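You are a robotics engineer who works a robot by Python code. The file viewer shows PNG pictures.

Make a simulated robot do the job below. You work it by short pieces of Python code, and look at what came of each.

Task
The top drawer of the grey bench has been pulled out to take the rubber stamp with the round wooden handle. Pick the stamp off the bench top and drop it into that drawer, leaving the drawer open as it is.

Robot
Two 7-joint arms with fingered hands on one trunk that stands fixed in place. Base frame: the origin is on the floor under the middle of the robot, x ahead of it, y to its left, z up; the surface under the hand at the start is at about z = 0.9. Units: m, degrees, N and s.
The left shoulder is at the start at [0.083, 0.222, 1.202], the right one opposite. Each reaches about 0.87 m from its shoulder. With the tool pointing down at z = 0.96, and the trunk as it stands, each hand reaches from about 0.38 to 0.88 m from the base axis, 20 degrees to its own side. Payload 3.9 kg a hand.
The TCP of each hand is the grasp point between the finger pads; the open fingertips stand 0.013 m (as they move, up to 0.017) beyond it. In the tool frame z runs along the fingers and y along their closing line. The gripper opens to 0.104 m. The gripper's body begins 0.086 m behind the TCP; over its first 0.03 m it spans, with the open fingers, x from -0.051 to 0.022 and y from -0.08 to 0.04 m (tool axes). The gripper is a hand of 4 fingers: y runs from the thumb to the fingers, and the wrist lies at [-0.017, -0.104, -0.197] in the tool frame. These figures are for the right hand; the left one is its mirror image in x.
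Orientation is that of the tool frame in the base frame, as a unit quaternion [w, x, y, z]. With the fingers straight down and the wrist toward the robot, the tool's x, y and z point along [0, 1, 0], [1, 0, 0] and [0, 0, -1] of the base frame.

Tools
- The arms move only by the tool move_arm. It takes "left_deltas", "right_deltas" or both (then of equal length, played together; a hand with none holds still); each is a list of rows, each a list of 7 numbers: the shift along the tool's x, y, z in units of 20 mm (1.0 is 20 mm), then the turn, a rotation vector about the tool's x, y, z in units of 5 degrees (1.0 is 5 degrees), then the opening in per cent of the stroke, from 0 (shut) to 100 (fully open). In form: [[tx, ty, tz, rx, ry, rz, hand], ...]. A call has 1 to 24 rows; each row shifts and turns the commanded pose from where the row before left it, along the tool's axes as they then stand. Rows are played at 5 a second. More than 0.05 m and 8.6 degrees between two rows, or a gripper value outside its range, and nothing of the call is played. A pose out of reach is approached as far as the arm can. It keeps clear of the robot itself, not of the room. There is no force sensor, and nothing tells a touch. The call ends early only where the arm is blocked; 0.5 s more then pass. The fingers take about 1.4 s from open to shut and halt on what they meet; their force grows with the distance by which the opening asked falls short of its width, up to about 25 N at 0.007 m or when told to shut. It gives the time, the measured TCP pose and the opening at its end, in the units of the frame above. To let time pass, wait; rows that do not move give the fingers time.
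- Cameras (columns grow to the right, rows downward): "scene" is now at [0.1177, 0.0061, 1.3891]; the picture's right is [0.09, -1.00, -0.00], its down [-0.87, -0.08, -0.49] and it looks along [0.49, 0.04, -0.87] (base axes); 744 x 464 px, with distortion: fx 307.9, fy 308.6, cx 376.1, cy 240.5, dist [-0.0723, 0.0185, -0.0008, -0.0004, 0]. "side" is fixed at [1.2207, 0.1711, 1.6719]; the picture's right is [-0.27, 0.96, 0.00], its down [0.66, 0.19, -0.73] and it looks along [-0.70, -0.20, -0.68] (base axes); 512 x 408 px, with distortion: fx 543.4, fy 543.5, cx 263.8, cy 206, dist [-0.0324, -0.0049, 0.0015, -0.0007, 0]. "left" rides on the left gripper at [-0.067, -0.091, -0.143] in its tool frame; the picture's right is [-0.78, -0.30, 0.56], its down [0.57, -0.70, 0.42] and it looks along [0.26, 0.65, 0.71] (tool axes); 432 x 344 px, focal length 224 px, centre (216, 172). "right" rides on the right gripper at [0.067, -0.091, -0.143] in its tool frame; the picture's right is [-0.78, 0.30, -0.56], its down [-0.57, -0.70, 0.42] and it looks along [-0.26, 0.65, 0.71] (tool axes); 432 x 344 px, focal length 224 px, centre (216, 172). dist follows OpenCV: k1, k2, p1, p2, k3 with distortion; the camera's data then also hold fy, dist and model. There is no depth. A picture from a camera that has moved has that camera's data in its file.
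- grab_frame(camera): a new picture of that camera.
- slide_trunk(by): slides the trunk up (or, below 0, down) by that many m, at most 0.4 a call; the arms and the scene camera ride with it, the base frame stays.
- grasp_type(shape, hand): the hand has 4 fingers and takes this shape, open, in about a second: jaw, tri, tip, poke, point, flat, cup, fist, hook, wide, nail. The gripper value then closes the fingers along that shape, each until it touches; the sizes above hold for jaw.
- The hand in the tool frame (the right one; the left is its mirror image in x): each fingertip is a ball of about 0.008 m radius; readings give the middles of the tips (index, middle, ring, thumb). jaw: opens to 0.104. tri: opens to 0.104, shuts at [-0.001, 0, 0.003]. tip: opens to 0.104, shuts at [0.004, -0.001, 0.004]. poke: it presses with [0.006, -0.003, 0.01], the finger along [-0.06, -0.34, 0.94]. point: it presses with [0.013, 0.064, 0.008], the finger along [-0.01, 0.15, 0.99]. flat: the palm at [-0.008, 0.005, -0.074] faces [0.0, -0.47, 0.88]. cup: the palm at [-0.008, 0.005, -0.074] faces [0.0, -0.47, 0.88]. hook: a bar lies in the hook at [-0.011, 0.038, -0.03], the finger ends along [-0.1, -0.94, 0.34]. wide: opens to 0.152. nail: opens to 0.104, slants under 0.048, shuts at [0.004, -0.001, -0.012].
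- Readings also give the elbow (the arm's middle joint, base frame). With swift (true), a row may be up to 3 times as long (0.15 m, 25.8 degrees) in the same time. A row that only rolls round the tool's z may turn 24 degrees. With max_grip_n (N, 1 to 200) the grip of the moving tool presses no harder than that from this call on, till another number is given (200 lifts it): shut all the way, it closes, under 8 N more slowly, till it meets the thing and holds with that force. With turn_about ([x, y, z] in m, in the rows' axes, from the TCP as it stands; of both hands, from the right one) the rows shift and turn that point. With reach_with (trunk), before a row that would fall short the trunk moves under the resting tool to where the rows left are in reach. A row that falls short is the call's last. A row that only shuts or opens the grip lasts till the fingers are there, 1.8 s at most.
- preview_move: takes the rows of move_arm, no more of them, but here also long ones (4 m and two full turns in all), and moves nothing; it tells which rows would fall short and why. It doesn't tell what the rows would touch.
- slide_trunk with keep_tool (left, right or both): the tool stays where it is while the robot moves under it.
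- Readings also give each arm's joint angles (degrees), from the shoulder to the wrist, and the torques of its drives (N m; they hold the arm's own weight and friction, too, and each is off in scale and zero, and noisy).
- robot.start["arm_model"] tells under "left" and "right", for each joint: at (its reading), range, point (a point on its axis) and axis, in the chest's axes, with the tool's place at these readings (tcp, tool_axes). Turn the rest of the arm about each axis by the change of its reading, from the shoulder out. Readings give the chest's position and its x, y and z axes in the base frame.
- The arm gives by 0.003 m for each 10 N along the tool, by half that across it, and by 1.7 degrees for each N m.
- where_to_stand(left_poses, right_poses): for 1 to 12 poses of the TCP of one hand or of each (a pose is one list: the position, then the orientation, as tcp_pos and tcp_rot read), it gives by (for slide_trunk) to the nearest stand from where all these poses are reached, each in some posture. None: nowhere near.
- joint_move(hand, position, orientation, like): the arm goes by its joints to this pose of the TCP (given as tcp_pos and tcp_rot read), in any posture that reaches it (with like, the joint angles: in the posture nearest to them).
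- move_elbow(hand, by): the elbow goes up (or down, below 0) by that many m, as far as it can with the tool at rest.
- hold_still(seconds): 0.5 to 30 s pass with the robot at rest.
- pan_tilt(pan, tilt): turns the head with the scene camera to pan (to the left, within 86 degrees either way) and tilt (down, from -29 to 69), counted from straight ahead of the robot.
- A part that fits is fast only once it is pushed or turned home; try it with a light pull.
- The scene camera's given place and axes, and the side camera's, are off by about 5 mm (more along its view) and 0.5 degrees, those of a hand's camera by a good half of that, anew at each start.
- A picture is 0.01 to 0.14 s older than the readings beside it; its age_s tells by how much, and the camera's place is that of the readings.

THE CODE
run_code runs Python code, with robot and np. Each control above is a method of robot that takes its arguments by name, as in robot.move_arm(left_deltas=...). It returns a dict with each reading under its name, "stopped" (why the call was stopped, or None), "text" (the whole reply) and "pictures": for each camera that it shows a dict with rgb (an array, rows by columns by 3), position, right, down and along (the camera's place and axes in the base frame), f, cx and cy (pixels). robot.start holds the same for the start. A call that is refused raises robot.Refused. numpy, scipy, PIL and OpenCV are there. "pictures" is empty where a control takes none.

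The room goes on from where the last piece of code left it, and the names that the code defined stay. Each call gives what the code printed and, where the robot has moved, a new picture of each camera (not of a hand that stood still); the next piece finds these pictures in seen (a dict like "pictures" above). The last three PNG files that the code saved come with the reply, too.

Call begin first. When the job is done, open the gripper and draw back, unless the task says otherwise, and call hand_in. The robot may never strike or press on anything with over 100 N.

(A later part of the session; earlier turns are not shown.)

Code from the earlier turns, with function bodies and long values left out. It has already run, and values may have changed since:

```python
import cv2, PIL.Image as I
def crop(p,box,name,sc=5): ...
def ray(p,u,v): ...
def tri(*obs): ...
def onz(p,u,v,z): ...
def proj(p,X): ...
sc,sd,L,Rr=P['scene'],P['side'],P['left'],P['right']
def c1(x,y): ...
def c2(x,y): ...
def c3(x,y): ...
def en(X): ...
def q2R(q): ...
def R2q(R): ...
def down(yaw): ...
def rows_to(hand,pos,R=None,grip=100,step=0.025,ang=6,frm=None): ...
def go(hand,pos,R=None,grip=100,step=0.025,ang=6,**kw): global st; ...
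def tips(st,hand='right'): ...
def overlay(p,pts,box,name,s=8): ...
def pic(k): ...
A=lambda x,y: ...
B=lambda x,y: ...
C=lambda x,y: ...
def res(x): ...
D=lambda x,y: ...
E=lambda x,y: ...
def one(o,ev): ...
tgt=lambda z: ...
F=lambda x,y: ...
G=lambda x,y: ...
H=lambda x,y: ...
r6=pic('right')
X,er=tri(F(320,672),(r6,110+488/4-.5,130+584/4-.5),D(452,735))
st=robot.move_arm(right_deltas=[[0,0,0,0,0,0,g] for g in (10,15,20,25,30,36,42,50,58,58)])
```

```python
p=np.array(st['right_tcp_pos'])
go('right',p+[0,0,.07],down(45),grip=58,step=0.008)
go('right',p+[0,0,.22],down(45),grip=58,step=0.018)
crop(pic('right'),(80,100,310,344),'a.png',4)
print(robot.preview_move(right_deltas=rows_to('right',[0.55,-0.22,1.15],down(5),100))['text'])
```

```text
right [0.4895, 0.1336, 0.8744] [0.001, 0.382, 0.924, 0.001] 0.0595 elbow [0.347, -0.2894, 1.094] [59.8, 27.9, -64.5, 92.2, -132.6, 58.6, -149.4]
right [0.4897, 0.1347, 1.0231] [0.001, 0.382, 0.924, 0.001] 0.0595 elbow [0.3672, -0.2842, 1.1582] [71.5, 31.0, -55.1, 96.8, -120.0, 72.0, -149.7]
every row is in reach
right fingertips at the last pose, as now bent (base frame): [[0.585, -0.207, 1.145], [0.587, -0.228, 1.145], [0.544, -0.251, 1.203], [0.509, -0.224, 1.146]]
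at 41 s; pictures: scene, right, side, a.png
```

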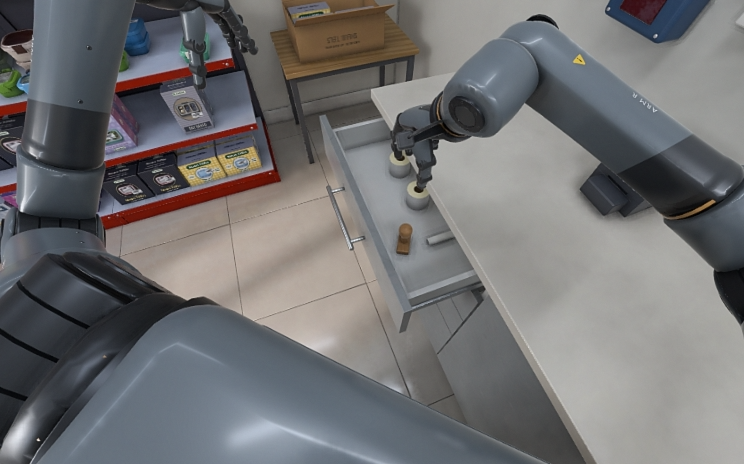

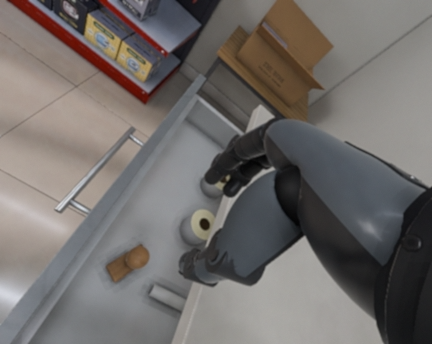

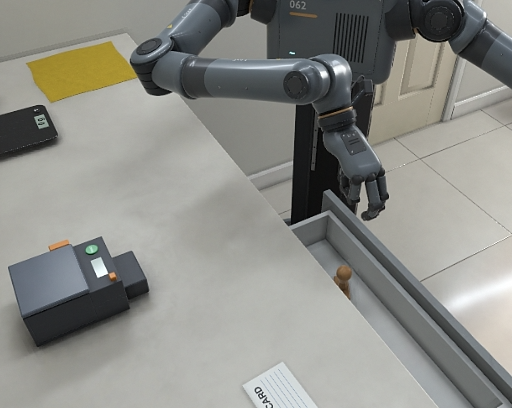

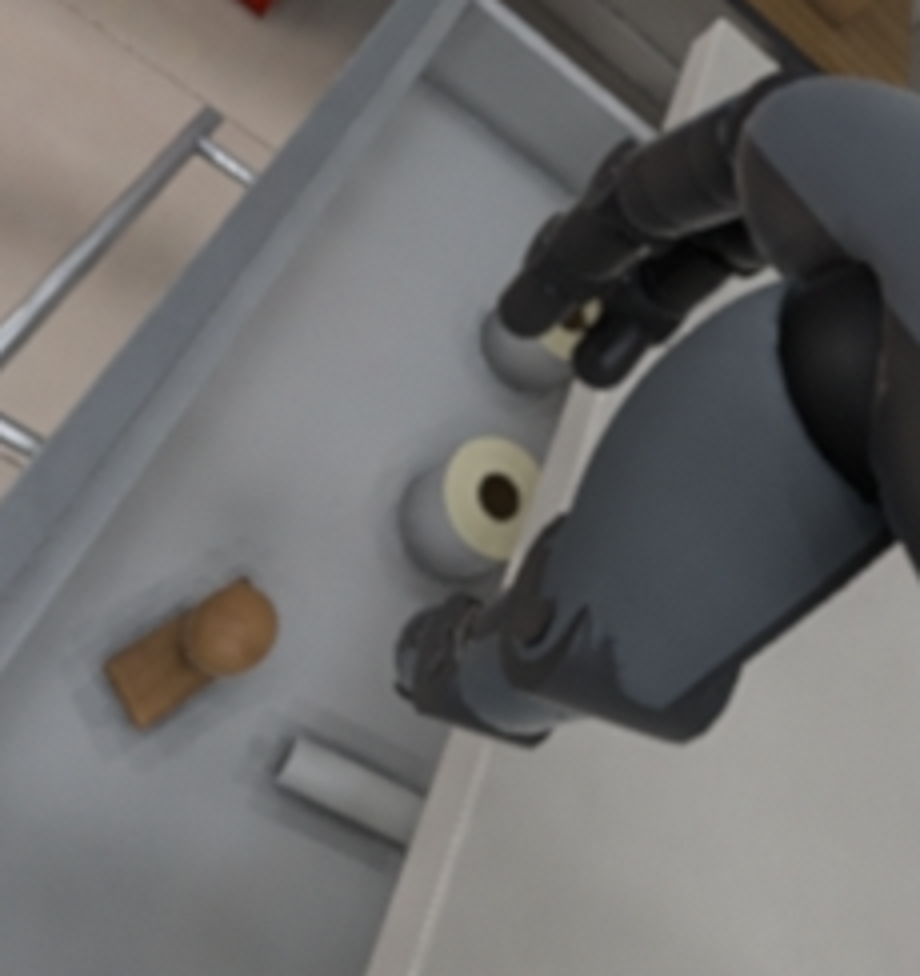

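```python
go('right',[0.49,0.11,1.11],down(40),grip=100,step=0.025)
go('right',[0.55,-0.22,1.15],down(5),grip=100,step=0.025)
st=robot.pan_tilt(pan=5.2,tilt=60.6)
st=robot.hold_still(seconds=1.5)
f=pic('side');g=pic('scene')
I.fromarray(np.hstack([sd['rgb'],f['rgb'],np.clip(np.abs(sd['rgb'].astype(int)-f['rgb'])*3,0,255).astype(np.uint8)])).save('a.png')
crop(g,(190,60,460,330),'b.png',4)
```

```text
right [0.49, 0.1112, 1.1108] [-0.002, 0.424, 0.906, 0.0] 0.0949 elbow [0.3703, -0.2918, 1.1991] [78.7, 34.6, -48.5, 97.9, -113.4, 81.5, -146.0]
right [0.549, -0.221, 1.1491] [0.0, 0.676, 0.737, -0.001] 0.0949 elbow [0.2218, -0.4762, 1.2265] [57.7, 80.2, -28.8, 105.9, -101.5, 82.6, -147.4]
at 48 s; pictures: scene, right, side, a.png, b.png
```

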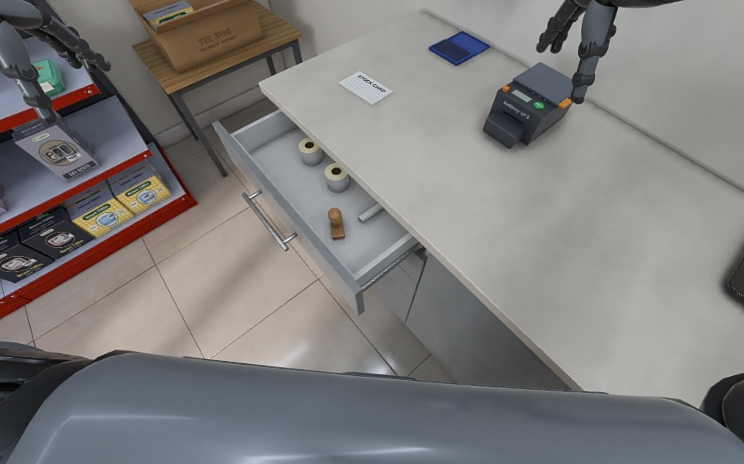

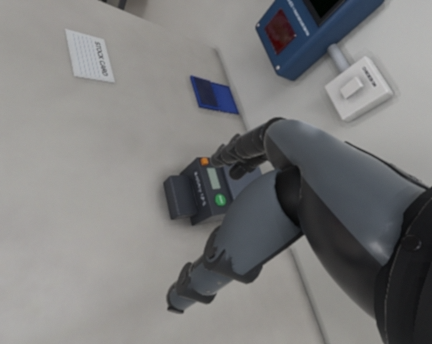

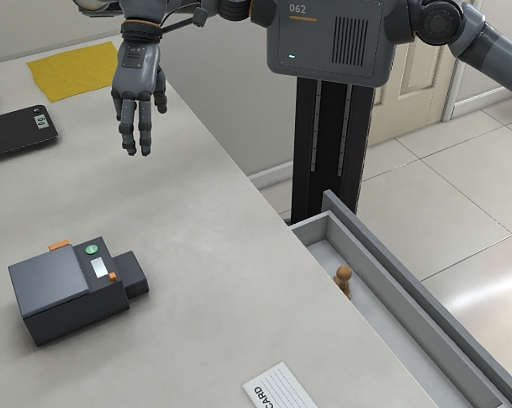

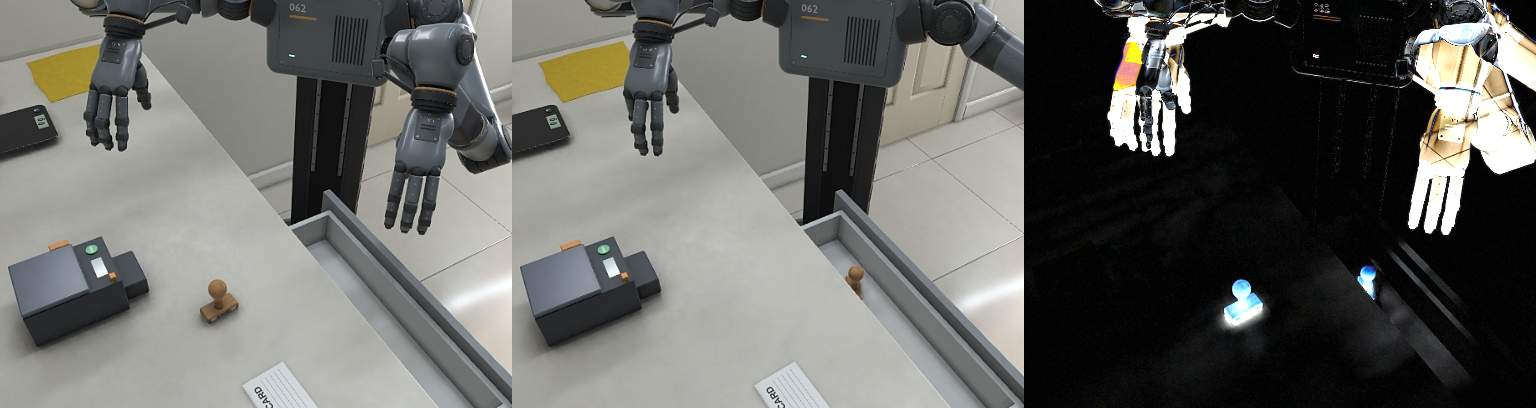

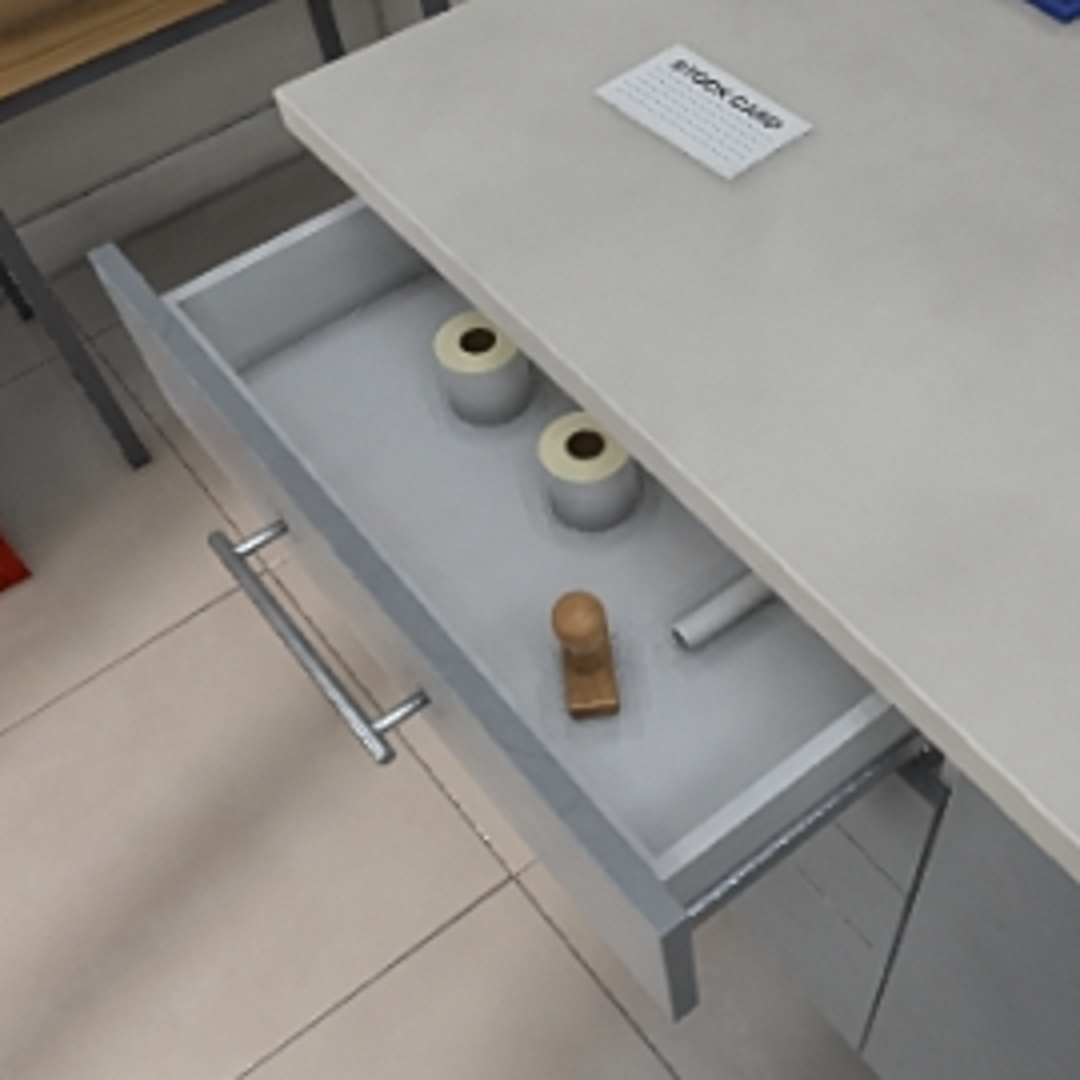

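Request:
hand_in()

```text
Handed in.
```

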